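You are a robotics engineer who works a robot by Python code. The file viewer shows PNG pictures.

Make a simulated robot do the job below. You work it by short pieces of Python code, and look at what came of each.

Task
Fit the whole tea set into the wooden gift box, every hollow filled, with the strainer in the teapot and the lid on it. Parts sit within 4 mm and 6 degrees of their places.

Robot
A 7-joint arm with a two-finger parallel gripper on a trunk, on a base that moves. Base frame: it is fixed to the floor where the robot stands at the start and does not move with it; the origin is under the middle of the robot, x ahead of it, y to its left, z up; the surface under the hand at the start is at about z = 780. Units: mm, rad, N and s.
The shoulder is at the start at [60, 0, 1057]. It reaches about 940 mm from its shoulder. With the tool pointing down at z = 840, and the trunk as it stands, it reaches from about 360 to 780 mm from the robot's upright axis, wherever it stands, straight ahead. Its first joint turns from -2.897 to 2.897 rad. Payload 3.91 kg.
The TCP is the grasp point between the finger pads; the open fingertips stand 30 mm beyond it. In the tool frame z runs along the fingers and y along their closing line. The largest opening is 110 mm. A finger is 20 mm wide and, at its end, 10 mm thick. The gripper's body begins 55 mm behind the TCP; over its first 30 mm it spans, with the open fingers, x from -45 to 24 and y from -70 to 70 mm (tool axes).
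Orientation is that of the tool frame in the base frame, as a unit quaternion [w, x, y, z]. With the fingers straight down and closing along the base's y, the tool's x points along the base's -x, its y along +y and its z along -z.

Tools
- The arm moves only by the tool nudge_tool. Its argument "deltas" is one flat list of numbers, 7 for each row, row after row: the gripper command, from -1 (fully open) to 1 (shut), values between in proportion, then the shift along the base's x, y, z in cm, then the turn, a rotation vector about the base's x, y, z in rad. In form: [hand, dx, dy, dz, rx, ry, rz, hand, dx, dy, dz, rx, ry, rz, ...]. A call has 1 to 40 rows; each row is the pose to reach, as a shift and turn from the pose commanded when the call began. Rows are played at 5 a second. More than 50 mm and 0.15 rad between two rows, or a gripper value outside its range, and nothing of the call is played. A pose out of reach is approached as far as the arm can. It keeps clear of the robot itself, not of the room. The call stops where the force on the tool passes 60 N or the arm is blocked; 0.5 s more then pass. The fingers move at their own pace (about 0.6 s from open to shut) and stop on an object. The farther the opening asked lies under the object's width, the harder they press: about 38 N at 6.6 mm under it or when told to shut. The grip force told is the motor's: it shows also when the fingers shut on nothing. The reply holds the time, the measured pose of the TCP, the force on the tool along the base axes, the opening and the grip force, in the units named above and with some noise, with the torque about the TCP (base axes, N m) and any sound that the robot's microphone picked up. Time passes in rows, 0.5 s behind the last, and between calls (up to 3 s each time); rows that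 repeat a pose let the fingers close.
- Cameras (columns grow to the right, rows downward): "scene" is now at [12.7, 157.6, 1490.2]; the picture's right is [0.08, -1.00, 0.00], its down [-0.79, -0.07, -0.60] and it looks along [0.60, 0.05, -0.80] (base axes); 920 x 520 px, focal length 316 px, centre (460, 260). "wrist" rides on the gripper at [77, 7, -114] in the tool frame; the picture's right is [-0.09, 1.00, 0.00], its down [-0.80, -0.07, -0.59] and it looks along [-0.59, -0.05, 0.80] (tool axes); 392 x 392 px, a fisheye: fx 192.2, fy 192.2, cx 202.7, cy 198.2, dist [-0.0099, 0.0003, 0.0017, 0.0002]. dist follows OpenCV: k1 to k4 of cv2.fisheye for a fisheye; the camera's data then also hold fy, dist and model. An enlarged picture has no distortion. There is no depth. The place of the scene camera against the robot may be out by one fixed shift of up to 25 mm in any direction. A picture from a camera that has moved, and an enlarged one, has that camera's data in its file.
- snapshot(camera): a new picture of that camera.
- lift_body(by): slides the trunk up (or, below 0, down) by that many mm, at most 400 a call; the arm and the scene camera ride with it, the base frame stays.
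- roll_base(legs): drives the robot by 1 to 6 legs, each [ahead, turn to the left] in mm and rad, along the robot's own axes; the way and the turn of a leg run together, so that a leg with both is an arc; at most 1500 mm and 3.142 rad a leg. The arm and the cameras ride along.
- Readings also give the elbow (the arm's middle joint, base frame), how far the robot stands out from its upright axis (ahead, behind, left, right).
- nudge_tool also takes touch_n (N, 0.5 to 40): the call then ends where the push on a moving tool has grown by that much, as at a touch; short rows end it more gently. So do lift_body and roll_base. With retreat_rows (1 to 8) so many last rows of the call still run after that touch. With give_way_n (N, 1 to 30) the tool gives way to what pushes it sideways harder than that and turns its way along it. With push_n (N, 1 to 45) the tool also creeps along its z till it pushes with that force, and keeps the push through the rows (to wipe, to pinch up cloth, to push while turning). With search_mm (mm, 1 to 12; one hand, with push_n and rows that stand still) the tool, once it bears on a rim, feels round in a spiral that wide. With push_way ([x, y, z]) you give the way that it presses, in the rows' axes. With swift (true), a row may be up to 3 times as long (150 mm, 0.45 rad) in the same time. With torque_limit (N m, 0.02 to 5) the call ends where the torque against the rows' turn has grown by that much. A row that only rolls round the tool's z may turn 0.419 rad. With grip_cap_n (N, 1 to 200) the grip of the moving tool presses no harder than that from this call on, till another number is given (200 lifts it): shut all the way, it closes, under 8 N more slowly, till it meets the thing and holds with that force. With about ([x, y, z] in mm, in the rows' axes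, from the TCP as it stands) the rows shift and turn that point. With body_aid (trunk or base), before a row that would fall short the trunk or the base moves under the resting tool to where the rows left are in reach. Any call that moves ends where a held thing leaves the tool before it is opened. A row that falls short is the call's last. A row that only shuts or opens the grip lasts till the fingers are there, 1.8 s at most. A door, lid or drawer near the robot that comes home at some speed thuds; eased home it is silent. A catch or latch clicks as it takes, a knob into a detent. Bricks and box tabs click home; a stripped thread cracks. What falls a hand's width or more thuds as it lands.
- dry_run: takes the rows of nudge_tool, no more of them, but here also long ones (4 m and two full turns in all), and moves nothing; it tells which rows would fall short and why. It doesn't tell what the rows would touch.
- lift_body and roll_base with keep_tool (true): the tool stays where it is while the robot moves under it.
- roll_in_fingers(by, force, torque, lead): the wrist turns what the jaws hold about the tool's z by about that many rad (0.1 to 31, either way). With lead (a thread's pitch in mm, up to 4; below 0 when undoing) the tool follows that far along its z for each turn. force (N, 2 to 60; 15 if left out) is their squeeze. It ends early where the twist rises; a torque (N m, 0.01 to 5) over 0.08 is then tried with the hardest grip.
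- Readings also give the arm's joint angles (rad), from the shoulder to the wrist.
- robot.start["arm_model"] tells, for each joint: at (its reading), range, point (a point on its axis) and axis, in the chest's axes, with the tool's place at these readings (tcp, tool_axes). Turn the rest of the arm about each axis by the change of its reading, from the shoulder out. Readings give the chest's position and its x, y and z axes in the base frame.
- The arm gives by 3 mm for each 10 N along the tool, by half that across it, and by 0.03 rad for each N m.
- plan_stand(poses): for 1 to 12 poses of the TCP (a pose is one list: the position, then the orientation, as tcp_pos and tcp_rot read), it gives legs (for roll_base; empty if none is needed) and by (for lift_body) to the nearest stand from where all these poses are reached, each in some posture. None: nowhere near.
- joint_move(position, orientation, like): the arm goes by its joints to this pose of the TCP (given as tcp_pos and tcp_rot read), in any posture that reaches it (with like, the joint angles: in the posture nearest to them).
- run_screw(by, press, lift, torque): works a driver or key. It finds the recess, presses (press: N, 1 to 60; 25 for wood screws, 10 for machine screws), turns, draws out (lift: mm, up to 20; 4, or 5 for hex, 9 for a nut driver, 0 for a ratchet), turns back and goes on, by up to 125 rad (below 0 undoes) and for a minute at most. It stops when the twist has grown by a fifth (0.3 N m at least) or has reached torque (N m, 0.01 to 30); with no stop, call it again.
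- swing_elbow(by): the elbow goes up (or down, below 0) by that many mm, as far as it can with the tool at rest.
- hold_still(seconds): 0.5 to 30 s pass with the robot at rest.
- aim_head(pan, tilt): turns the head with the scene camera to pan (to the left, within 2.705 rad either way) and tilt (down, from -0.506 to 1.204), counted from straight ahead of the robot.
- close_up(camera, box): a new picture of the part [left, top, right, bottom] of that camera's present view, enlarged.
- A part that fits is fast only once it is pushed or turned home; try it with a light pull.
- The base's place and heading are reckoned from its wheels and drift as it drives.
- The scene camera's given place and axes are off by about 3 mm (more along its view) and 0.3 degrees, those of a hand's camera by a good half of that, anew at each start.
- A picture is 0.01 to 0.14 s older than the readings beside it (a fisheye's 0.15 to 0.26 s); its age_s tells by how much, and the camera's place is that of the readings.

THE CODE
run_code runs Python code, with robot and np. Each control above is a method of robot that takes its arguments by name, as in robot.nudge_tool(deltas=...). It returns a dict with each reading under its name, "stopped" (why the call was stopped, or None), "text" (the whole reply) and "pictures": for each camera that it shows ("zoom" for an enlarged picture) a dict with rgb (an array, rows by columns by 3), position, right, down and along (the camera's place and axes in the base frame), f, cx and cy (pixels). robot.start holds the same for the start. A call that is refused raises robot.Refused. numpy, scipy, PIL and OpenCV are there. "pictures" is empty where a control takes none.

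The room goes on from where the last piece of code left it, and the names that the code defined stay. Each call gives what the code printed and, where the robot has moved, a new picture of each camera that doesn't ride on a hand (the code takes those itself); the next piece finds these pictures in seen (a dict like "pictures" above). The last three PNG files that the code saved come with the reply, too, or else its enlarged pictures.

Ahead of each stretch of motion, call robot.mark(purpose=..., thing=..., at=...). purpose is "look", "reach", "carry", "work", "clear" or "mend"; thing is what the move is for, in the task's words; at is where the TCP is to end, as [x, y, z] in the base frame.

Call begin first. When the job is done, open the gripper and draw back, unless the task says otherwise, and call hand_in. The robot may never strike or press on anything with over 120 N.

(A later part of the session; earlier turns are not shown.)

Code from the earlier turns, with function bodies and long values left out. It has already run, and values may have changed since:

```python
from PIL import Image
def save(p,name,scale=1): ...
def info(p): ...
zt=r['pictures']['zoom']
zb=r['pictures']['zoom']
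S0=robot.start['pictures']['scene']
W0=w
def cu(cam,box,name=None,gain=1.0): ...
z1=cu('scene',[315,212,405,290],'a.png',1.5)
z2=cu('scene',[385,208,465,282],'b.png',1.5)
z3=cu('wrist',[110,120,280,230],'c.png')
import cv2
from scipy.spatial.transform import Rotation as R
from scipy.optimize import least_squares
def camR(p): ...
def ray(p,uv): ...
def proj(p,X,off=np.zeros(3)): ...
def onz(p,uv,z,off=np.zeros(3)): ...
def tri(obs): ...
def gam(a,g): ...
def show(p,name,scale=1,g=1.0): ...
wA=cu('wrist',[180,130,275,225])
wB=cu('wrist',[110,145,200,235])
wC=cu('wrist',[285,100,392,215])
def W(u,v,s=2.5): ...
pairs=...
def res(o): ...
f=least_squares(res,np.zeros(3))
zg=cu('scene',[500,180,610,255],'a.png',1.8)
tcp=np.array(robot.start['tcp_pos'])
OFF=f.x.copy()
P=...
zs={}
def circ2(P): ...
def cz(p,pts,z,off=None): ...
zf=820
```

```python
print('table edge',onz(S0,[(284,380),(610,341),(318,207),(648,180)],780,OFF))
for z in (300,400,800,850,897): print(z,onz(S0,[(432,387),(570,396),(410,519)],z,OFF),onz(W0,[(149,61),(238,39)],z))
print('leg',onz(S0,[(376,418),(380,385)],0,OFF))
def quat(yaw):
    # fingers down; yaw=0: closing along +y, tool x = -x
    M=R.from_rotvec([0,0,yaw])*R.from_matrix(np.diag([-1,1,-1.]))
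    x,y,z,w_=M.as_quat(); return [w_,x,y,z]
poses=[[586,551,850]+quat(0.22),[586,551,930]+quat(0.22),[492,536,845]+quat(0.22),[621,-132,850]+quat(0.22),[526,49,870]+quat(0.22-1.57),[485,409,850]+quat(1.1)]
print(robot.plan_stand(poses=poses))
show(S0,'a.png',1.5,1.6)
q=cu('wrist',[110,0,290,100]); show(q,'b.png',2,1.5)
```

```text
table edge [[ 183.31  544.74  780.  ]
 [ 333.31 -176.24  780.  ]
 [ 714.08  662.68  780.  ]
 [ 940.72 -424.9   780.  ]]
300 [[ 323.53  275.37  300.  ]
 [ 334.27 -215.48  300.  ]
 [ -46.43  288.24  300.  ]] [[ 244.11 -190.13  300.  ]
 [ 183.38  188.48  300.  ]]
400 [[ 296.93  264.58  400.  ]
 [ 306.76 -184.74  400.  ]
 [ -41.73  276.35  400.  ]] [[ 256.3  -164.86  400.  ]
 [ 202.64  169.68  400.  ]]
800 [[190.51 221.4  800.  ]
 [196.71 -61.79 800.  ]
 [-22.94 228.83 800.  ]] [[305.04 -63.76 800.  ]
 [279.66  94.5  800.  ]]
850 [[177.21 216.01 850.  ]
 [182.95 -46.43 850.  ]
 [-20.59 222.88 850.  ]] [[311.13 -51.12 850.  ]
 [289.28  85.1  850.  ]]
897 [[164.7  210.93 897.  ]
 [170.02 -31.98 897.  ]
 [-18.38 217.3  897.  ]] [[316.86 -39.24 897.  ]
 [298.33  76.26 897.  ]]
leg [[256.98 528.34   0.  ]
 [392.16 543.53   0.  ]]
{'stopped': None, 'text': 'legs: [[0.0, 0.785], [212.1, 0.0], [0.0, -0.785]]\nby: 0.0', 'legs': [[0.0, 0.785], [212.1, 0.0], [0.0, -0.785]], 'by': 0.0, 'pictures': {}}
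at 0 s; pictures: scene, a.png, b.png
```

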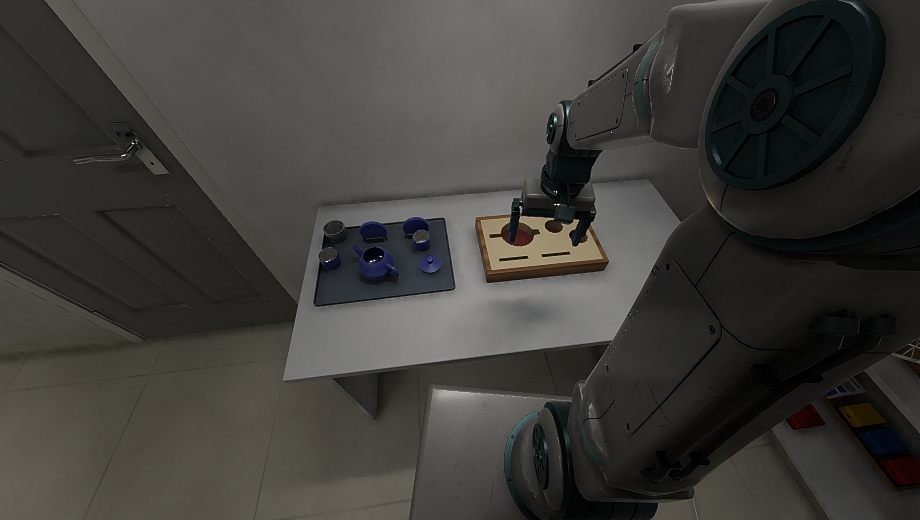

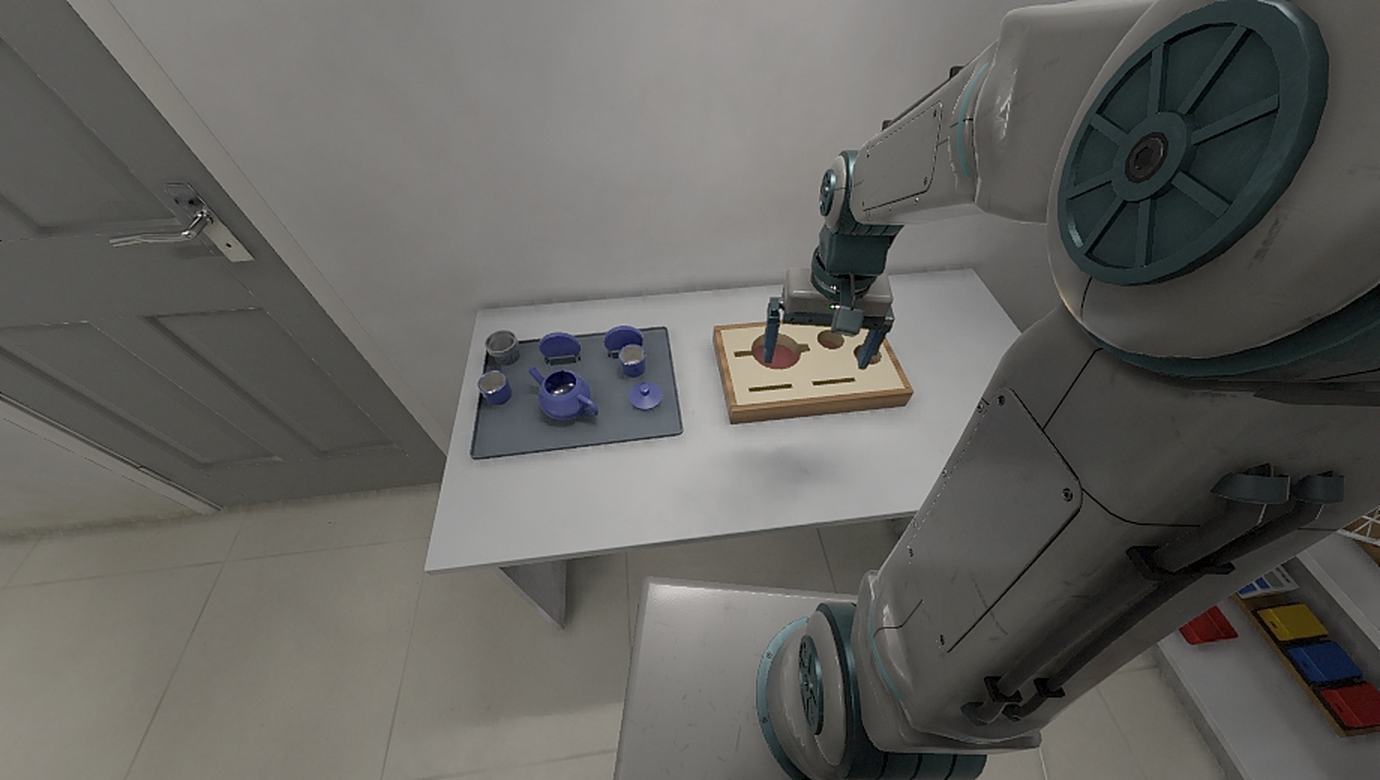

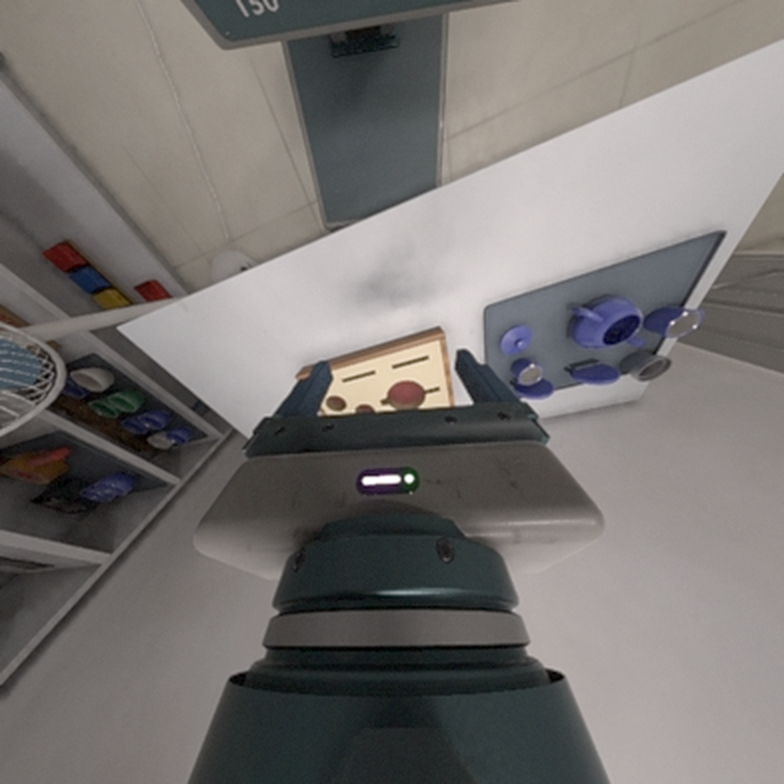

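```python
def onx(p,uv,x,off=np.zeros(3)):
    d=ray(p,uv); o=np.array(p['position'])+off
    return o+d*((x-o[0])/d[:,0])[:,None]
for x in (150,168,190,250): print(x,onx(q,[(112.5,23.5),(91,0),(255,0)],x))
for z in (0,50,100,200): print(z,onz(q,[(162,114),(142,22),(220,92),(223,10),(168,28),(198,24)],z))
def rows_to(p0,p1,yaw,h=-1):
    d=(np.array(p1)-p0)/10
    return [h,*d,0,0,yaw]
for tgt,yaw in [([586,551,850],0.22),([586,551,930],0.22),([492,536,845],0.22),([492,536,930],0.22),([605,440,880],1.79),([526,49,870],1.79),([621,-132,850],0)]:
    print(tgt,robot.dry_run(deltas=rows_to(tcp,tgt,yaw))['text'])
```

```text
150 [[ 150.   -137.03  775.71]
 [ 150.   -141.69  821.83]
 [ 150.    166.36  771.95]]
168 [[ 168.   -122.18  810.42]
 [ 168.   -126.41  852.36]
 [ 168.    153.74  807.01]]
190 [[ 190.   -104.03  852.85]
 [ 190.   -107.74  889.69]
 [ 190.    138.32  849.85]]
250 [[250.   -54.52 968.56]
 [250.   -56.83 991.48]
 [250.    96.26 966.69]]
0 [[ 212.22 -281.45    0.  ]
 [-240.07 -273.23    0.  ]
 [ 118.32  257.21    0.  ]
 [-232.89  252.21    0.  ]
 [-204.74 -109.11    0.  ]
 [-200.96   91.84    0.  ]]
50 [[ 218.12 -268.14   50.  ]
 [-214.66 -260.28   50.  ]
 [ 128.26  247.28   50.  ]
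 [-207.8   242.5    50.  ]
 [-180.86 -103.23   50.  ]
 [-177.25   89.04   50.  ]]
100 [[ 224.01 -254.84  100.  ]
 [-189.26 -247.33  100.  ]
 [ 138.2   237.35  100.  ]
 [-182.71  232.78  100.  ]
 [-156.98  -97.36  100.  ]
 [-153.53   86.25  100.  ]]
200 [[ 235.79 -228.23  200.  ]
 [-138.46 -221.43  200.  ]
 [ 158.09  217.49  200.  ]
 [-132.52  213.35  200.  ]
 [-109.22  -85.62  200.  ]
 [-106.1    80.65  200.  ]]
[586, 551, 850] would fall short: row 1 (row 1: the arm is stretched; short by 34.0 mm and 0.017 rad; no clear posture reaches the last pose from here; it does with the base 200.0 mm ahead and 0.0 to the left; it does with the tool turned by [0.436, -0.279, 0.0] rad about the base axes; with body_aid the robot looks for a place from which the rows are in reach)
[586, 551, 930] would fall short: row 1 (row 1: the arm is stretched; short by 38.0 mm and 0.017 rad; no clear posture reaches the last pose from here; it does with the base 200.0 mm ahead and 0.0 to the left; it does with the tool turned by [0.436, -0.279, 0.0] rad about the base axes; with body_aid the robot looks for a place from which the rows are in reach)
[492, 536, 845] every row is in reach
[492, 536, 930] every row is in reach
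[605, 440, 880] every row is in reach
[526, 49, 870] every row is in reach
[621, -132, 850] every row is in reach
at 0 s; pictures: scene
```

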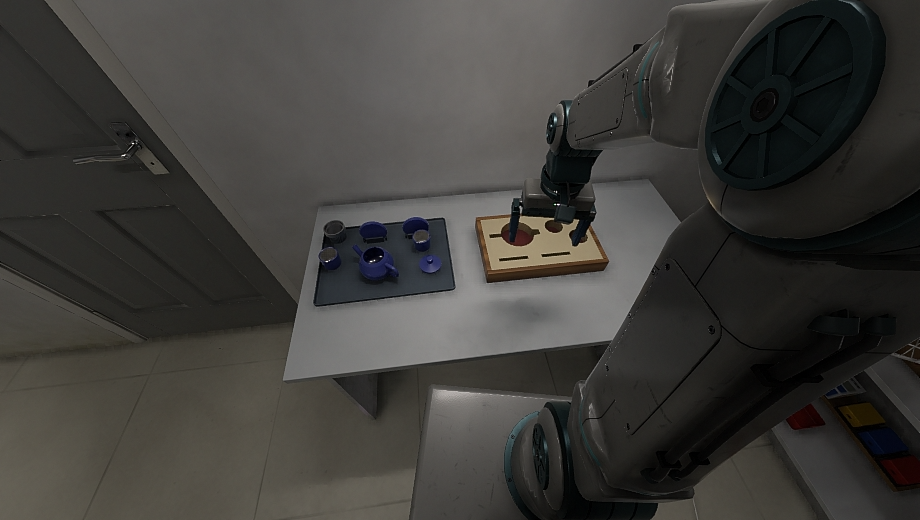

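```python
a=0.205;L=75
bx,by=L/a*np.sin(a),L/a*(1-np.cos(a))
end=[bx+424*np.cos(a)-20*np.sin(a),by+424*np.sin(a)+20*np.cos(a),1044.5]
robot.mark(purpose='reach',thing='teapot',at=[float(v) for v in end])
r=robot.roll_base(legs=[[L,a]]); print(r['text']); print({k:info(v) for k,v in r['pictures'].items()})
```

```text
clock: 1.4
tcp_pos: [485.8, 114.0, 1043.5]
tcp_rot: [-0.001, -0.102, 0.995, 0.0]
contact_force: [0.5, -0.4, 0.7]
ft_torque: [0.04, 0.02, -0.02]
gripper_width: 110.0
gripper_force: 0.1
joint angles: [-0.068, 0.072, -0.01, 2.157, 0.0, 0.913, 0.056]
elbow: [196.4, 33.6, 1431.5]
trunk travel left (down, up): [-502.0, 108.0]
robot x, y, heading: [78.4, 7.8, 0.2]
stands out: [472.0, 258.0, 258.0, 258.0]
chest position: [75.0, 8.2, 1056.6]
chest axes: [[0.9793, 0.2024, -0.0005], [-0.2024, 0.9793, -0.0002], [0.0004, 0.0003, 1.0]]
head pan, tilt: [0.084, 0.922]
{}
at 1 s; pictures: scene
```

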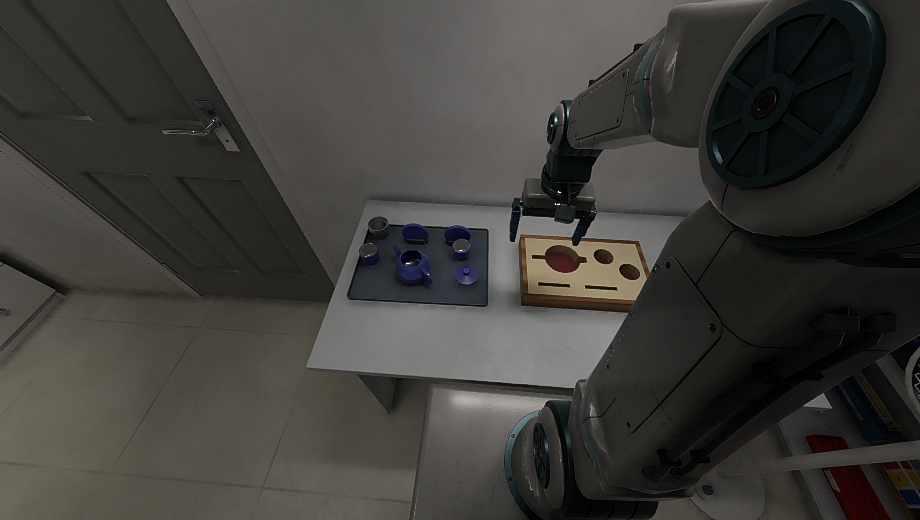

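```python
rs=[robot.snapshot(camera='scene') for _ in range(6)]
for r in rs: print({k:v for k,v in r.items() if k not in('pictures','text')}, info(r['pictures']['scene']))
S1=rs[-1]['pictures']['scene']
b1=cu('scene',[510,230,660,315],'a.png',1.2)
t1=cu('scene',[343,212,496,298],'b.png',1.6)
rw=robot.snapshot(camera='wrist'); W1=rw['pictures']['wrist']; show(W1,'c.png',2.5); print(info(W1))
```

```text
{'stopped': None, 'taken': ''} {'position': array([  55.2,  165. , 1490.2]), 'right': array([ 0.28, -0.96,  0.  ]), 'down': array([-0.76, -0.23, -0.6 ]), 'along': array([ 0.58,  0.17, -0.8 ]), 'f': 316.1, 'cx': 460.0, 'cy': 260.0, 'age_s': 0.048, 'rgb': (520, 920, 3)}
{'stopped': None, 'taken': ''} {'position': array([  55.2,  165. , 1490.2]), 'right': array([ 0.28, -0.96,  0.  ]), 'down': array([-0.76, -0.23, -0.6 ]), 'along': array([ 0.58,  0.17, -0.8 ]), 'f': 316.1, 'cx': 460.0, 'cy': 260.0, 'age_s': 0.048, 'rgb': (520, 920, 3)}
{'stopped': None, 'taken': ''} {'position': array([  55.2,  165. , 1490.2]), 'right': array([ 0.28, -0.96,  0.  ]), 'down': array([-0.76, -0.23, -0.6 ]), 'along': array([ 0.58,  0.17, -0.8 ]), 'f': 316.1, 'cx': 460.0, 'cy': 260.0, 'age_s': 0.048, 'rgb': (520, 920, 3)}
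{'stopped': None, 'taken': ''} {'position': array([  55.2,  165. , 1490.2]), 'right': array([ 0.28, -0.96,  0.  ]), 'down': array([-0.76, -0.23, -0.6 ]), 'along': array([ 0.58,  0.17, -0.8 ]), 'f': 316.1, 'cx': 460.0, 'cy': 260.0, 'age_s': 0.048, 'rgb': (520, 920, 3)}
{'stopped': None, 'taken': ''} {'position': array([  55.2,  165. , 1490.2]), 'right': array([ 0.28, -0.96,  0.  ]), 'down': array([-0.76, -0.23, -0.6 ]), 'along': array([ 0.58,  0.17, -0.8 ]), 'f': 316.1, 'cx': 460.0, 'cy': 260.0, 'age_s': 0.048, 'rgb': (520, 920, 3)}
{'stopped': None, 'taken': ''} {'position': array([  55.2,  165. , 1490.2]), 'right': array([ 0.28, -0.96,  0.  ]), 'down': array([-0.76, -0.23, -0.6 ]), 'along': array([ 0.58,  0.17, -0.8 ]), 'f': 316.1, 'cx': 460.0, 'cy': 260.0, 'age_s': 0.048, 'rgb': (520, 920, 3)}
{'position': array([ 410.7,  104.8, 1159.3]), 'right': array([-0.11,  0.99, -0.  ]), 'down': array([0.8 , 0.09, 0.59]), 'along': array([ 0.59,  0.07, -0.81]), 'f': 192.2, 'cx': 202.7, 'cy': 198.2, 'fy': 192.2, 'dist': array([-0.01,  0.  ,  0.  ,  0.  ]), 'model': 'fisheye', 'age_s': 0.238, 'rgb': (392, 392, 3)}
at 1 s; pictures: a.png, b.png, c.png
```

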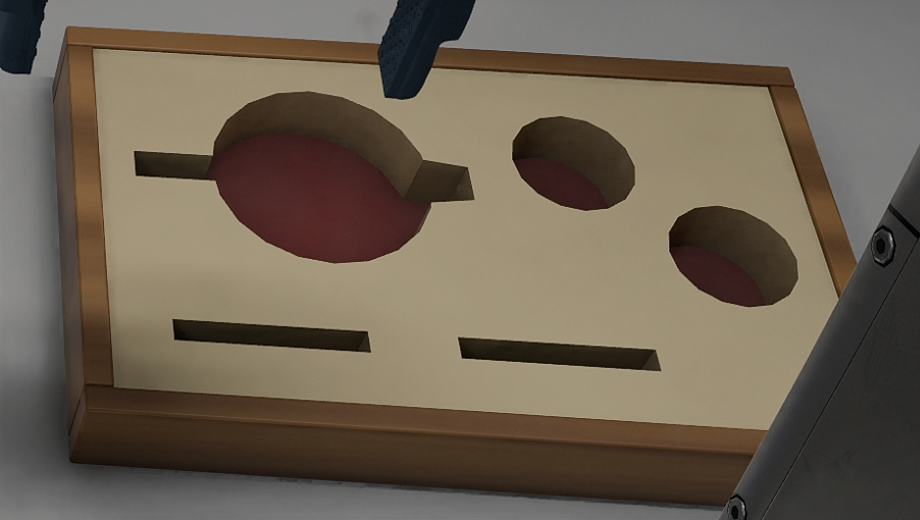

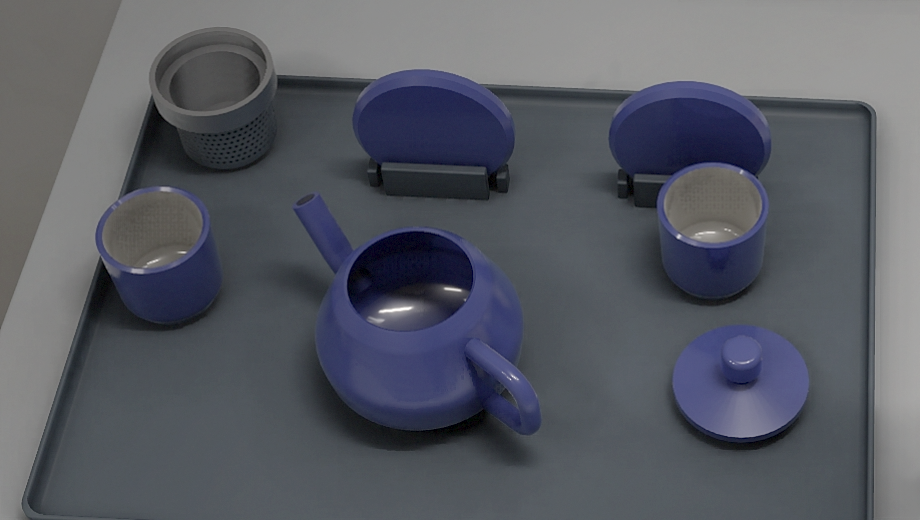

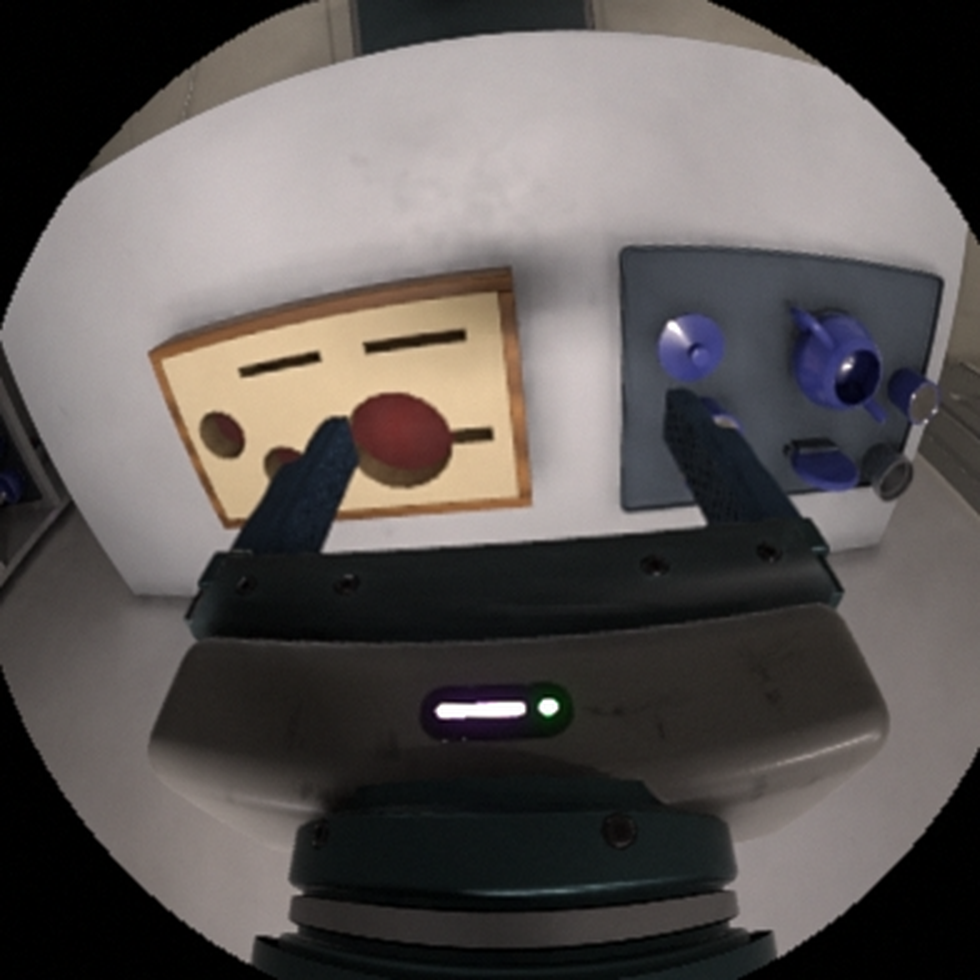

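```python
from scipy import ndimage as ndi
from PIL import ImageDraw
OFF0=OFF.copy()
OFF=R.from_rotvec([0,0,0.203]).apply(OFF0)
Z3=np.zeros(3)
def isw(p): return p['rgb'].shape[1]==392
def offs(p): return Z3 if isw(p) else OFF
def edges(p,X,hw=6,closed=False,off=None,sig=1.0,minG=2.0,feat=None,sign=0):
    off=offs(p) if off is None else off
    uv=proj(p,X,off)
    T=(np.roll(uv,-1,0)-np.roll(uv,1,0)) if closed else np.gradient(uv,axis=0)
    T/=np.linalg.norm(T,axis=1,keepdims=True); N=np.c_[T[:,1],-T[:,0]]
    if closed:
        if np.mean(np.sum(N*(uv-uv.mean(0)),1))<0: N=-N
    im=np.sqrt(np.asarray(p['rgb'],float)/255)*255
    if feat is not None: im=(im@np.array(feat,float))[...,None]
    im=ndi.gaussian_filter(im,(sig,sig,0))
    s=np.arange(-hw,hw+.01,0.25); out=[];idx=[]
    H,Wd=im.shape[:2]
    for i,(u,n) in enumerate(zip(uv,N)):
        pts=u+s[:,None]*n
        if pts.min()<1 or pts[:,0].max()>Wd-2 or pts[:,1].max()>H-2: continue
        v=np.stack([ndi.map_coordinates(im[...,c],[pts[:,1]-.5,pts[:,0]-.5],order=1) for c in range(im.shape[2])],1)
        gr=ndi.gaussian_filter1d(v,2.5,axis=0,order=1)*4
        g=np.linalg.norm(gr,axis=1) if sign==0 else sign*gr[:,0]
        j=np.argmax(g)
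        if g[j]<minG or j<2 or j>len(s)-3: continue
        out.append(pts[j]); idx.append(i)
    return np.array(out).reshape(-1,2),np.array(idx,int)
def circle(c,r,z,a0=0,a1=2*np.pi,n=72):
    t=np.linspace(a0,a1,n,endpoint=False); return np.c_[c[0]+r*np.cos(t),c[1]+r*np.sin(t),np.full(n,z)]
def rcirc(P,r=None):
    P=np.asarray(P)[:,:2]; c,_=circ2(P)
    if r is None: f=least_squares(lambda c:np.linalg.norm(P-c[:2],axis=1)-c[2],c,loss='cauchy',f_scale=0.25); x=f.x
    else: f=least_squares(lambda c:np.linalg.norm(P-c[:2],axis=1)-r,c[:2],loss='cauchy',f_scale=0.25); x=np.r_[f.x,r]
    return x,float(np.median(abs(f.fun))),int((abs(f.fun)<0.5).sum())
def fitc(p,c,r,z,hws=(8,4,3),fixr=False,**k):
    x=np.array([c[0],c[1],r],float)
    for hw in hws:
        uv,_=edges(p,circle(x,x[2],z),hw,True,**k)
        P=onz(p,uv,z,offs(p))[:,:2]
        f=least_squares(lambda c:np.r_[np.linalg.norm(P-c[:2],axis=1)-(r if fixr else c[2]),1e-3*(c[2]-r)],x,loss='cauchy',f_scale=0.3); x=f.x
    good=abs(f.fun[:-1])<0.5
    return x,uv[good],(round(float(np.std(f.fun[:-1][good])),2),int(good.sum()))
def overlay(p,curves,name,scale=1,g=1.4,pts=None):
    im=Image.fromarray(gam(p['rgb'],g)); im=im.resize((int(im.width*scale),int(im.height*scale)),Image.LANCZOS); d=ImageDraw.Draw(im)
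    for X in curves:
        for u in proj(p,X,offs(p))*scale: d.ellipse([u[0]-1.3,u[1]-1.3,u[0]+.3,u[1]+.3],fill=(0,255,0))
    if pts is not None:
        for u in np.array(pts)*scale: d.ellipse([u[0]-1.3,u[1]-1.3,u[0]+.3,u[1]+.3],fill=(255,0,0))
    im.save(name)
def rect_sides(x,z):
    cx,cy,a,L,Wd=x; u=np.array([-np.sin(a),np.cos(a)]); v=np.array([np.cos(a),np.sin(a)]); c=np.array([cx,cy]); S=[]
    for sg in (1,-1):
        t=np.linspace(-.45,.45,24)[:,None]; S.append(c+sg*v*Wd/2+t*L*u)
        t=np.linspace(-.3,.3,6)[:,None]; S.append(c+sg*u*L/2+t*Wd*v)
    return [np.c_[s,np.full(len(s),z)] for s in S]
def fitr(p,x,z,hws=(7,4,3)):
    x=np.array(x,float)
    for hw in hws:
        UV=[edges(p,s,hw)[0] for s in rect_sides(x,z)]
        Ps=[onz(p,u,z,offs(p))[:,:2] if len(u) else np.zeros((0,2)) for u in UV]
        def rs(x):
            cx,cy,a,L,Wd=x; u=np.array([-np.sin(a),np.cos(a)]); v=np.array([np.cos(a),np.sin(a)]); c=x[:2]
            return np.r_[(Ps[0]-c)@v-Wd/2,(Ps[1]-c)@u-L/2,(Ps[2]-c)@v+Wd/2,(Ps[3]-c)@u+L/2]
        f=least_squares(rs,x,loss='cauchy',f_scale=0.3); x=f.x
    return x,UV,round(float(np.std(f.fun)),2)
print(onz(b1,[(173,319),(367,331),(371,352),(175,340),(458,337),(655,350),(661,371),(462,359),(134,151),(135,176),(468,167),(474,200),(212,155),(209,180),(424,160),(431,202)],820,OFF))
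w1a=cu('wrist',[130,115,215,200]); w1b=cu('wrist',[65,125,145,205])
print(info(w1a),info(w1b))
np.set_printoptions(precision=3)
for nm,c,r_ in [('pot',(616,37.4),46.6),('c1',(652.9,-66.8),25.8),('c2',(621,-132),25.8)]:
    for p in (b1,w1a if nm=='pot' else w1b):
        try: x,uv,e=fitc(p,c,r_,820,hws=(12,6,3)); print(nm,x,e)
        except Exception as ex: print(nm,ex)
for nm,x0,pw in [('L',(526.5,49.2,.21,78.7,9.8),w1a),('R',(550.7,-63.4,.21,78.7,9.8),w1b)]:
    for p in (b1,pw):
        x,_,e=fitr(p,x0,820); print(nm,x,e)
cv=[circle((616,37.4),46.6,820),circle((652.9,-66.8),25.8,820),circle((621,-132),25.8,820)]+rect_sides((526.5,49.2,.21,78.7,9.8),820)+rect_sides((550.7,-63.4,.21,78.7,9.8),820)
overlay(b1,cv,'a.png');overlay(w1a,cv,'b.png',2);overlay(w1b,cv,'c.png',2)
```

```text
[[ 524.21   90.76  820.  ]
 [ 540.79   14.38  820.  ]
 [ 531.01   12.    820.  ]
 [ 514.29   88.55  820.  ]
 [ 548.33  -21.22  820.  ]
 [ 564.54  -97.76  820.  ]
 [ 554.88 -100.03  820.  ]
 [ 538.03  -23.35  820.  ]
 [ 606.66  119.32  820.  ]
 [ 593.11  116.81  820.  ]
 [ 638.94  -20.54  820.  ]
 [ 621.37  -23.93  820.  ]
 [ 614.09   86.48  820.  ]
 [ 600.     85.95  820.  ]
 [ 637.46   -2.04  820.  ]
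 [ 615.07   -6.4   820.  ]]
{'position': array([ 410.7,  104.8, 1159.3]), 'right': array([-0.11,  0.99, -0.  ]), 'down': array([0.8 , 0.09, 0.59]), 'along': array([ 0.59,  0.07, -0.81]), 'f': 784.1, 'cx': 336.9, 'cy': 383.9, 'age_s': 0.238, 'rgb': (392, 392, 3)} {'position': array([ 410.7,  104.8, 1159.3]), 'right': array([-0.11,  0.99, -0.  ]), 'down': array([0.8 , 0.09, 0.59]), 'along': array([ 0.59,  0.07, -0.81]), 'f': 623.6, 'cx': 585.3, 'cy': 337.9, 'age_s': 0.238, 'rgb': (392, 392, 3)}
pot [616.745  39.961  46.434] (0.17, 64)
pot [615.828  37.726  46.372] (0.19, 58)
c1 [654.399 -64.196  25.683] (0.15, 72)
c1 [653.946 -67.098  25.622] (0.16, 38)
c2 [ 622.354 -129.168   25.675] (0.15, 72)
c2 [ 622.086 -132.555   25.738] (0.14, 72)
L [527.44   51.397   0.211  78.521  10.06 ] 0.02
L [526.578  49.122   0.212  78.704  10.057] 0.0
R [551.523 -60.696   0.212  78.536  10.11 ] 0.06
R [550.891 -63.629   0.212  78.94    9.949] 0.02
at 1 s; pictures: a.png, b.png, c.png
```

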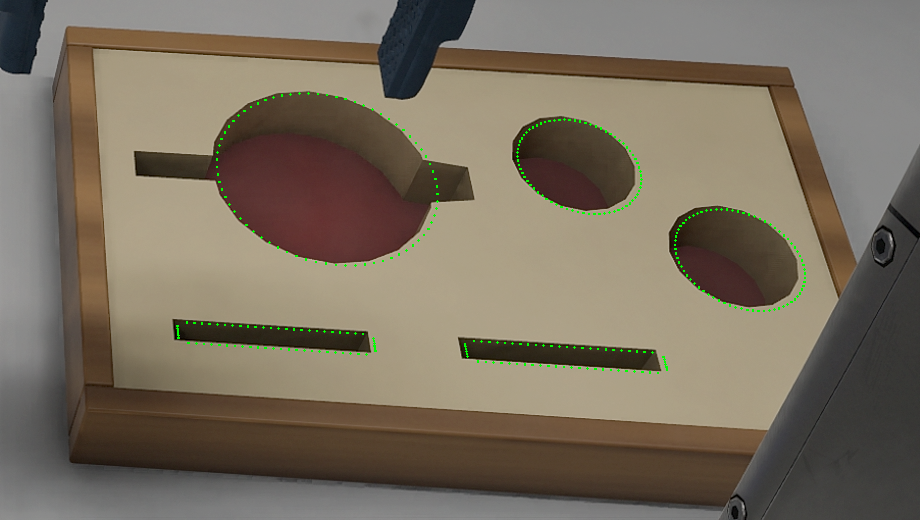

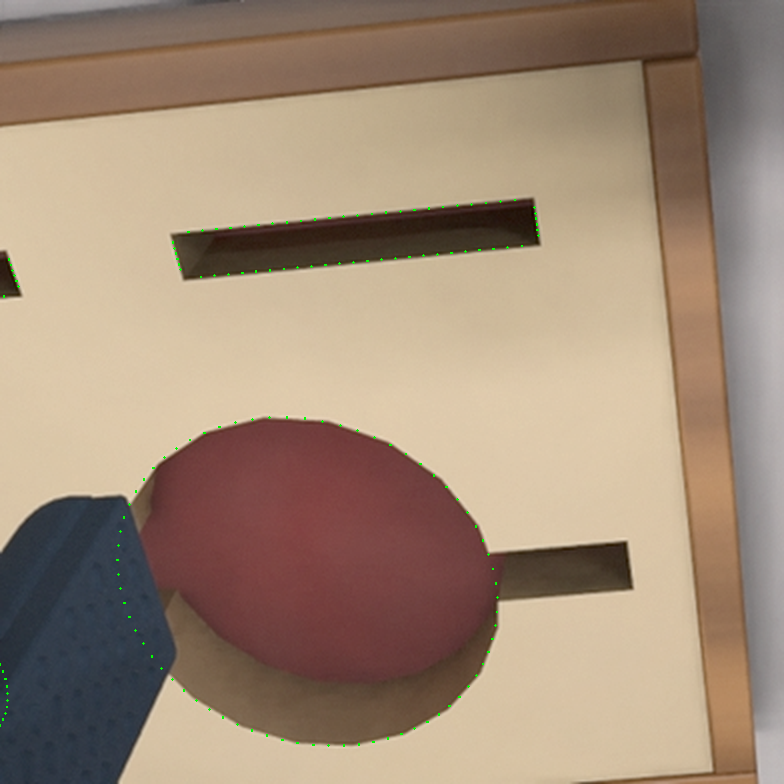

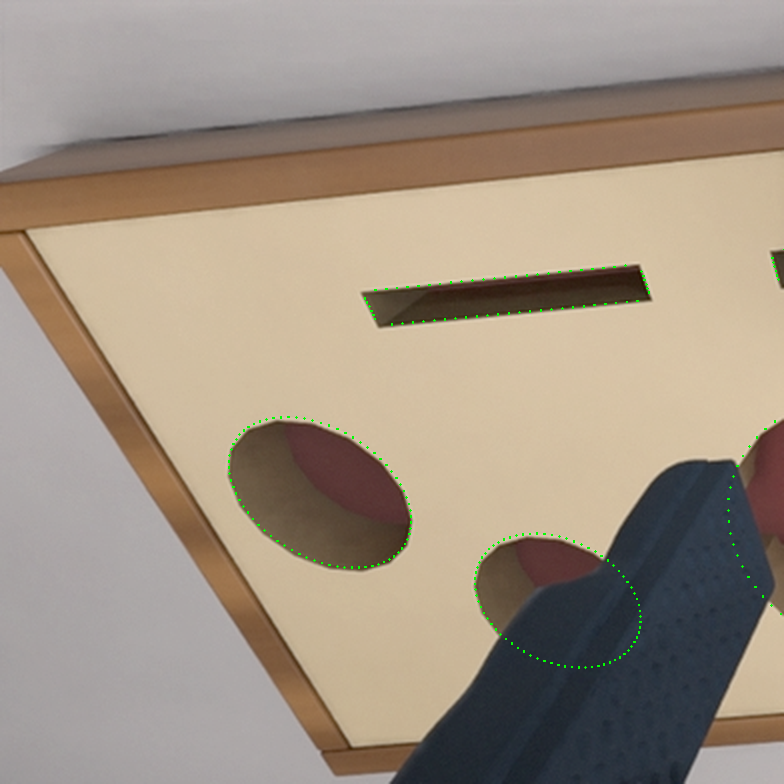

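```python
def offs(p): return Z3 if (isw(p) or p.get('corr')) else (OFF0 if p['position'][0]<30 else OFF)
w1c=cu('wrist',[305,112,385,205]); w1d=cu('wrist',[250,115,305,170])
show(w1c,'a.png',2.5,1.3); show(w1d,'b.png',2,1.3)
s1={}
s1['pot']=cu('scene',[386,240,440,292],'c.png',1.7)
s1['str']=cu('scene',[352,214,396,268])
s1['sauL']=cu('scene',[396,220,434,248])
s1['sauR']=cu('scene',[438,222,478,262])
s1['lid']=cu('scene',[448,262,484,290])
```

```text
at 1 s; pictures: a.png, b.png, c.png
```

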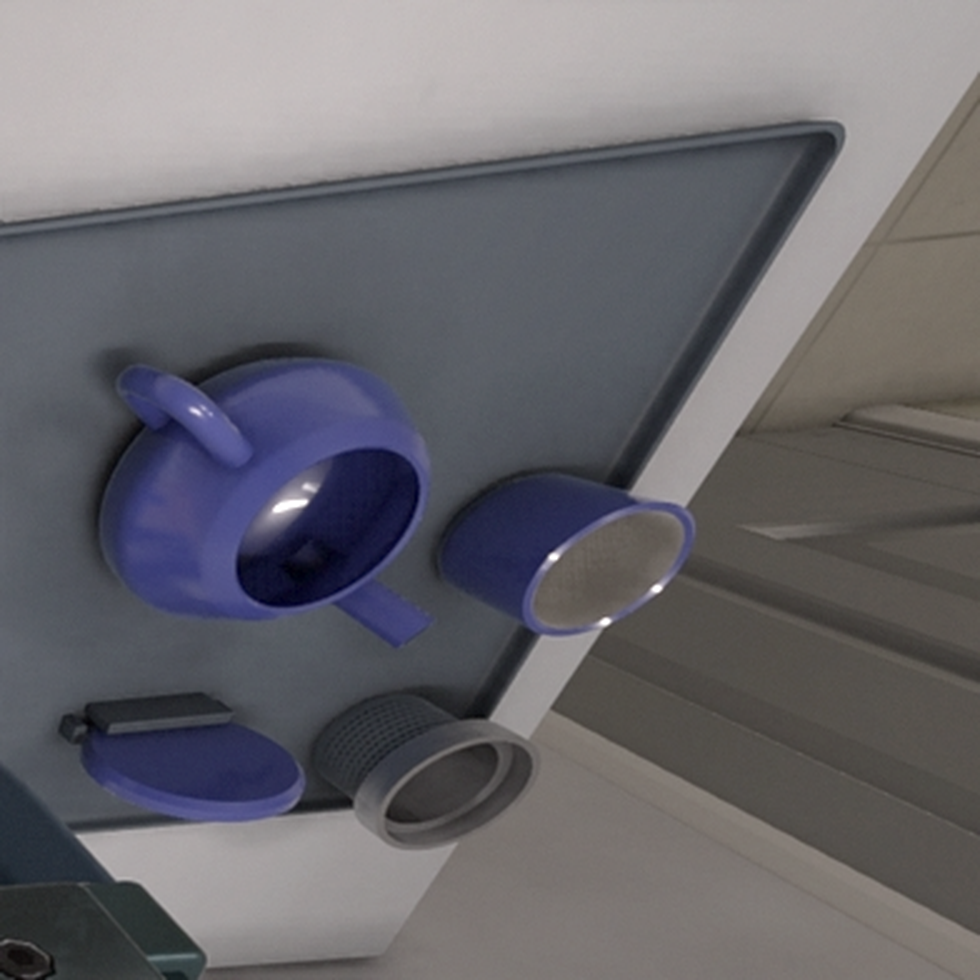

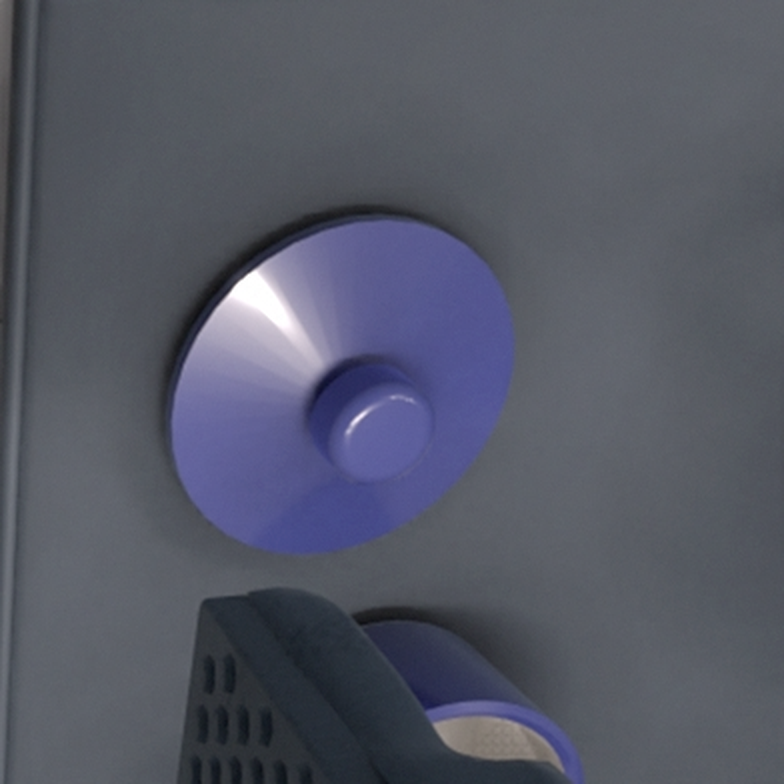

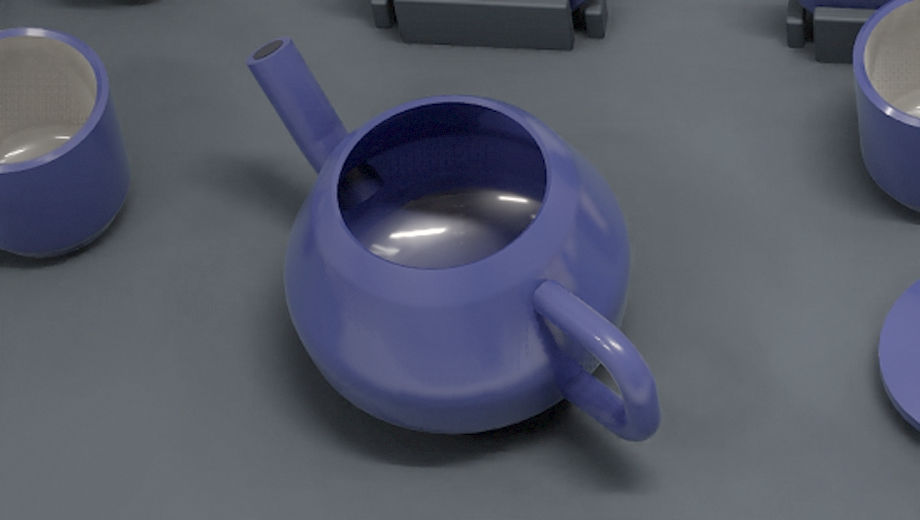

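```python
PAR={};PRI={}
def par(n,v,s=None):
    if n not in PAR:
        PAR[n]=float(v)
        if s: PRI[n]=(float(v),s)
o=camR(S0).T@OFF0
for i in range(3):
    par(f'sp{i}',0,15); PAR[f'sp{i}']=o[i]; par(f'sr{i}',0,5.0); par(f'wp{i}',0,[1.5,1.5,2.5][i]); par(f'wr{i}',0,3.0)
par('b0x',0,3);par('b0y',0,3);par('b0a',0,10)
def shotkey(p): return ('w' if isw(p) else 's')+str(np.round(p['position'],1).tolist())+str(np.round(p['along'],4).tolist())
def corr(p,Q=None):
    Q=PAR if Q is None else Q
    if p.get('corr'): return p
    c='w' if isw(p) else 's'; Rm=p.setdefault('_R',None)
    if Rm is None: Rm=p['_R']=camR(p); p['_k']=shotkey(p)
    k=p['_k']
    pos=np.array(p['position'])+Rm@[Q[f'{c}p{i}'] for i in range(3)]
    Rm=Rm@cv2.Rodrigues(np.array([Q[f'{c}r{i}']*1e-3 for i in range(3)]))[0]
    if k+'0' in Q:
        d=np.array([Q[k+str(i)] for i in range(6)]); dR=cv2.Rodrigues(d[3:]*1e-3)[0]
        piv=pos+(Rm[:,2]*137 if c=='w' else 0)
        pos=piv+dR@(pos-piv)+d[:3]; Rm=dR@Rm
    if p.get('stand0'):
        dR=cv2.Rodrigues(np.array([0,0,Q['b0a']*1e-3]))[0]; pos=dR@pos+[Q['b0x'],Q['b0y'],0]; Rm=dR@Rm
    q=dict(p); q.update(position=pos,right=Rm[:,0],down=Rm[:,1],along=Rm[:,2],corr=True,_R=Rm); return q
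_camR=camR
def camR(p):
    if p.get('_R') is not None: return p['_R']
    M=np.array([p['right'],p['down'],p['along']],float).T
    U,_,Vt=np.linalg.svd(M); return U@Vt
for p in [zt,zb,z1,z2,z3,wA,wB,wC,S0,W0,zg]+list(zs.values()): p['stand0']=True
FE={}
def defc(n,c,r,z,zn=None,rn=None):
    zn=zn or n+'z'; rn=rn or n+'r'
    par(n+'x',c[0]);par(n+'y',c[1]);par(zn,z);par(rn,r); FE[n]=('c',n+'x',n+'y',zn,rn)
defc('Hp',(616,37.6),46.4,820,'zf');defc('H1',(653.5,-66.8),25.7,820,'zf','Hr');defc('H2',(621.5,-132),25.7,820,'zf','Hr')
defc('pot',(485.3,409),26.5,847);defc('cA',(575.5,302.2),22.2,829,'cz','cr');defc('cB',(492,536),22.2,829,'cz','cr');defc('st',(585,551),28.7,832);defc('lid',(513,271.3),30,792)
for n,c in (('SL',(526.5,49.2)),('SR',(550.8,-63.5))):
    par(n+'x',c[0]);par(n+'y',c[1]);FE[n]=('r',n+'x',n+'y','ba','SLen','SW','zf')
par('ba',.212);par('SLen',78.7);par('SW',10)
OBS=[]
def addshot(p):
    corr(p);k=p['_k']
    for i in range(6): par(k+str(i),0,([.4,.4,.4,1.5,1.5,1.5] if isw(p) else [.3,.3,.3,.7,.7,.7])[i])
def addobs(p,n,hws=(10,5,3),verbose=True,**k):
    addshot(p); q=corr(p); F=FE[n]; v=[PAR[a] for a in F[1:]]
    if F[0]=='c':
        x,uv,e=fitc(q,v[:2],v[3],v[2],hws=hws,**k); OBS.append((p,n,uv))
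    else:
        x,UV,e=fitr(q,v[:5],v[5],hws=hws); OBS.append((p,n,UV))
    if verbose: print(n,p['_k'][:8],x,e)
def resid(Q,ob):
    p,n,uv=ob; q=corr(p,Q); F=FE[n]; v=[Q[a] for a in F[1:]]
    if F[0]=='c':
        P=onz(q,uv,v[2]); e=np.linalg.norm(P[:,:2]-v[:2],axis=1)-v[3]
    else:
        cx,cy,a,L,Wd,z=v; u=np.array([-np.sin(a),np.cos(a)]); w_=np.array([np.cos(a),np.sin(a)]); c=np.array([cx,cy])
        Ps=[onz(q,t,z)[:,:2] if len(t) else np.zeros((0,2)) for t in uv]
        e=np.r_[(Ps[0]-c)@w_-Wd/2,(Ps[1]-c)@u-L/2,(Ps[2]-c)@w_+Wd/2,(Ps[3]-c)@u+L/2]
    mmpx=np.linalg.norm(q['position']-[v[0],v[1],820])/min(p['f'],1900 if not isw(p) else 1150)
    s=0.15+1.0*mmpx
    return np.arctan(e/(s*0.8))*0.8
EXTRA=[]
def BA(iters=4):
    names=list(PAR)
    for it in range(iters):
        Js=[];rs=[]
        ix={n:i for i,n in enumerate(names)}
        for ob in OBS:
            p,n,_=ob; c='w' if isw(p) else 's'
            dep=list(FE[n][1:])+[f'{c}{t}{i}' for t in 'pr' for i in range(3)]+[p['_k']+str(i) for i in range(6)]+(['b0x','b0y','b0a'] if p.get('stand0') else [])
            r0=resid(PAR,ob); J=np.zeros((len(r0),len(names)))
            for d in dep:
                h=1e-5 if d=='ba' else 1e-3; PAR[d]+=h; J[:,ix[d]]=(resid(PAR,ob)-r0)/h; PAR[d]-=h
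            Js.append(J);rs.append(r0)
        for fn,dep in EXTRA:
            r0=np.atleast_1d(fn(PAR)); J=np.zeros((len(r0),len(names)))
            for d in dep:
                h=1e-3; PAR[d]+=h; J[:,ix[d]]=(np.atleast_1d(fn(PAR))-r0)/h; PAR[d]-=h
            Js.append(J);rs.append(r0)
        for n,(m,s) in PRI.items():
            J=np.zeros((1,len(names)));J[0,ix[n]]=1/s;Js.append(J);rs.append([(PAR[n]-m)/s])
        J=np.vstack(Js);r_=np.concatenate(rs); H=J.T@J+1e-6*np.eye(len(names))
        dx=-np.linalg.solve(H,J.T@r_)
        for n,d in zip(names,dx): PAR[n]+=d
    sd=np.sqrt(np.diag(np.linalg.inv(H)))
    print('rms',np.std(r_),'last step',abs(dx).max())
    print('; '.join(f'{n}={PAR[n]:.2f}±{s:.2f}' for n,s in zip(names,sd) if '[' not in n))
ROB=[False]
def resid(Q,ob):
    p,n,uv=ob; q=corr(p,Q); F=FE[n]; v=[Q[a] for a in F[1:]]
    if F[0]=='c':
        P=onz(q,uv,v[2]); e=np.linalg.norm(P[:,:2]-v[:2],axis=1)-v[3]
    else:
        cx,cy,a,L,Wd,z=v; u=np.array([-np.sin(a),np.cos(a)]); w_=np.array([np.cos(a),np.sin(a)]); c=np.array([cx,cy])
        Ps=[onz(q,t,z)[:,:2] if len(t) else np.zeros((0,2)) for t in uv]
        e=np.r_[(Ps[0]-c)@w_-Wd/2,(Ps[1]-c)@u-L/2,(Ps[2]-c)@w_+Wd/2,(Ps[3]-c)@u+L/2]
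    mmpx=np.linalg.norm(np.array(p['position'])-[550,p['position'][1] if isw(p) else 250,820])/min(p['f'],1900 if not isw(p) else 1150)
    return e/(0.2+1.2*mmpx)
for p,ns in [(b1,['Hp','H1','H2','SL','SR']),(zb,['Hp','H1','H2','SL','SR']),(w1a,['Hp','SL']),(w1b,['H2','SR']),(wA,['Hp','SL']),(wB,['H2','SR'])]:
    for n in ns: addobs(p,n,hws=(7,4,3))
BL=(-.5,-.5,1)
for p,n in [(zs['pot'],'pot'),(s1['pot'],'pot')]: addobs(p,n,hws=(14,6,3),feat=(0,0,1),sign=1)
for p,n in [(wC,'pot'),(w1c,'pot')]: addobs(p,n,hws=(4,3,2),feat=(0,0,1),sign=1)
for p,n in [(z2,'cA'),(z1,'cB'),(t1,'cA'),(t1,'cB')]: addobs(p,n,hws=(10,5,3),feat=BL,sign=1)
for p,n in [(wC,'cA'),(wC,'cB'),(w1c,'cB')]: addobs(p,n,hws=(4,3,2),feat=BL,sign=1)
for p,n in [(z2,'lid'),(t1,'lid'),(w1d,'lid'),(wC,'lid')]: addobs(p,n,hws=(7,4,3),feat=(0,0,1),sign=-1)
BA()
```

```text
Hp s[55.2,  [616.759  39.951  46.433] (0.17, 64)
H1 s[55.2,  [654.402 -64.195  25.686] (0.15, 72)
H2 s[55.2,  [ 622.378 -129.174   25.679] (0.16, 72)
SL s[55.2,  [527.457  51.401   0.211  78.52   10.053] 0.03
SR s[55.2,  [551.529 -60.701   0.212  78.519  10.099] 0.05
Hp s[12.7,  [615.956  37.363  46.416] (0.19, 57)
H1 s[12.7,  [653.388 -66.981  25.67 ] (0.14, 61)
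H2 s[12.7,  [ 621.13  -131.9     25.661] (0.16, 48)
SL s[12.7,  [526.645  49.067   0.209  78.504  10.047] 0.04
SR s[12.7,  [550.406 -63.173   0.208  78.52   10.058] 0.03
Hp w[410.7, [615.826  37.718  46.373] (0.19, 58)
SL w[410.7, [526.582  49.114   0.212  78.687  10.092] 0.0
H2 w[410.7, [ 622.062 -132.535   25.734] (0.15, 72)
SR w[410.7, [550.898 -63.648   0.212  78.94    9.932] 0.02
Hp w[348.8, [616.065  37.45   46.39 ] (0.19, 49)
SL w[348.8, [526.669  48.954   0.213  78.547   9.909] 0.02
H2 w[348.8, [ 621.892 -132.499   25.627] (0.14, 72)
SR w[348.8, [550.849 -63.78    0.212  78.726   9.925] 0.02
pot s[12.7,  [485.633 409.216  26.551] (0.14, 70)
pot s[55.2,  [485.481 411.323  26.579] (0.17, 71)
pot w[348.8, [484.539 407.436  25.824] (0.23, 67)
pot w[410.7, [484.909 408.173  26.189] (0.11, 66)
cA s[12.7,  [575.875 302.596  21.931] (0.1, 72)
cB s[12.7,  [492.459 536.219  21.926] (0.09, 69)
cA s[55.2,  [576.055 304.996  21.917] (0.09, 72)
cB s[55.2,  [492.008 538.425  21.906] (0.1, 70)
cA w[348.8, [575.073 301.544  21.498] (0.27, 53)
cB w[348.8, [490.416 532.765  21.189] (0.32, 59)
cB w[410.7, [491.099 533.899  21.398] (0.25, 68)
lid s[12.7,  [512.594 271.34   30.014] (0.06, 72)
lid s[55.2,  [512.828 273.544  30.029] (0.06, 72)
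lid w[410.7, [511.009 271.551  29.98 ] (0.08, 72)
lid w[348.8, [511.228 271.227  30.121] (0.23, 70)
rms 0.1879778604817547 last step 0.0007917880137894423
sp0=12.48±3.81; sr0=-3.86±1.85; wp0=0.22±1.49; wr0=-1.46±2.03; sp1=3.40±2.41; sr1=0.85±2.38; wp1=-0.06±1.49; wr1=2.64±1.95; sp2=15.43±9.92; sr2=-0.74±2.29; wp2=-0.64±2.49; wr2=2.19±2.27; b0x=2.15±1.43; b0y=1.95±1.73; b0a=2.38±1.02; Hpx=609.83±5.26; Hpy=41.52±2.23; zf=830.99±7.99; Hpr=45.02±1.02; H1x=646.42±6.04; H1y=-59.76±4.13; Hr=24.90±0.56; H2x=615.48±5.41; H2y=-123.01±5.45; potx=483.06±2.95; poty=402.83±6.88; potz=855.97±7.46; potr=25.77±0.58; cAx=571.09±4.52; cAy=299.27±4.65; cz=838.42±7.85; cr=21.25±0.48; cBx=489.19±3.16; cBy=526.31±9.62; stx=585.00±1000.00; sty=551.00±1000.00; stz=832.00±1000.00; str=28.70±1000.00; lidx=508.06±3.30; lidy=268.26±4.00; lidz=804.64±8.56; lidr=29.10±0.66; SLx=523.23±3.52; SLy=52.58±2.03; SRx=546.68±3.99; SRy=-56.49±4.02; ba=0.21±0.00; SLen=76.28±1.73; SW=9.72±0.23
at 1 s; pictures: none, as the robot has not moved
```

```python
def resid(Q,ob):
    p,n,uv=ob; q=corr(p,Q); F=FE[n]; v=[Q[a] for a in F[1:]]
    if F[0]=='c':
        z=v[2];P=onz(q,uv,v[2]); e=np.linalg.norm(P[:,:2]-v[:2],axis=1)-v[3]
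    else:
        cx,cy,a,L,Wd,z=v; u=np.array([-np.sin(a),np.cos(a)]); w_=np.array([np.cos(a),np.sin(a)]); c=np.array([cx,cy])
        Ps=[onz(q,t,z)[:,:2] if len(t) else np.zeros((0,2)) for t in uv]
        e=np.r_[(Ps[0]-c)@w_-Wd/2,(Ps[1]-c)@u-L/2,(Ps[2]-c)@w_+Wd/2,(Ps[3]-c)@u+L/2]
    dist=np.linalg.norm(q['position']-[v[0],v[1],z])
    return e/(dist*(1.0/min(p['f'],1900 if not isw(p) else 1150)+2e-4))
addshot(zg)
tcp0=np.array([424.5,20.8,1044.4])
def ftip(Q):
    q=corr(zg,Q); X=tcp0+np.array([[-9.5,55.5,-29.5],[-9.5,64.5,-29.5],[-9.5,-55.5,-29.5],[-9.5,-64.5,-29.5]])
    return ((proj(q,X)-[(179,433),(145,430),(581,460),(616,461)])/4).ravel()
EXTRA=[(ftip,[f's{t}{i}' for t in 'pr' for i in range(3)])]
# the fingertips ride with the robot: no stand correction for them
zg['stand0']=False
def ftab(Q): return [(tri([(corr(zb,Q),pairs[k][0]),(corr(pairs[k][1],Q),pairs[k][2])])[0][2]-780)/3 for k in('nl_bot',)]
EXTRA.append((ftab,[f'{c}{t}{i}' for c in 'sw' for t in 'pr' for i in range(3)]))
BA(5)
```

```text
rms 0.20635348791974906 last step 2.965158791535386e-06
sp0=9.15±1.79; sr0=-3.93±1.63; wp0=-0.36±0.76; wr0=-1.26±1.82; sp1=5.74±1.19; sr1=0.61±2.21; wp1=-0.41±0.83; wr1=2.44±1.86; sp2=3.41±3.97; sr2=-0.72±2.20; wp2=0.44±1.99; wr2=2.12±2.20; b0x=0.59±0.66; b0y=-0.07±0.87; b0a=2.31±0.98; Hpx=616.03±2.17; Hpy=39.07±0.99; zf=820.25±2.60; Hpr=46.33±0.33; H1x=653.68±2.41; H1y=-65.16±1.55; Hr=25.63±0.19; H2x=621.83±2.27; H2y=-130.26±1.92; potx=485.63±1.79; poty=410.98±2.27; potz=845.88±2.50; potr=26.55±0.20; cAx=576.26±2.05; cAy=304.38±1.61; cz=827.78±2.63; cr=21.89±0.16; cBx=491.97±2.00; cBy=538.14±3.18; stx=585.00±1000.00; sty=551.00±1000.00; stz=832.00±1000.00; str=28.70±1000.00; lidx=511.32±1.75; lidy=272.45±1.39; lidz=793.09±2.77; lidr=29.95±0.22; SLx=526.91±1.74;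 SLy=50.46±0.87; SRx=551.03±1.88; SRy=-61.81±1.45; ba=0.21±0.00; SLen=78.49±0.57; SW=10.00±0.10
at 1 s; pictures: none, as the robot has not moved
```

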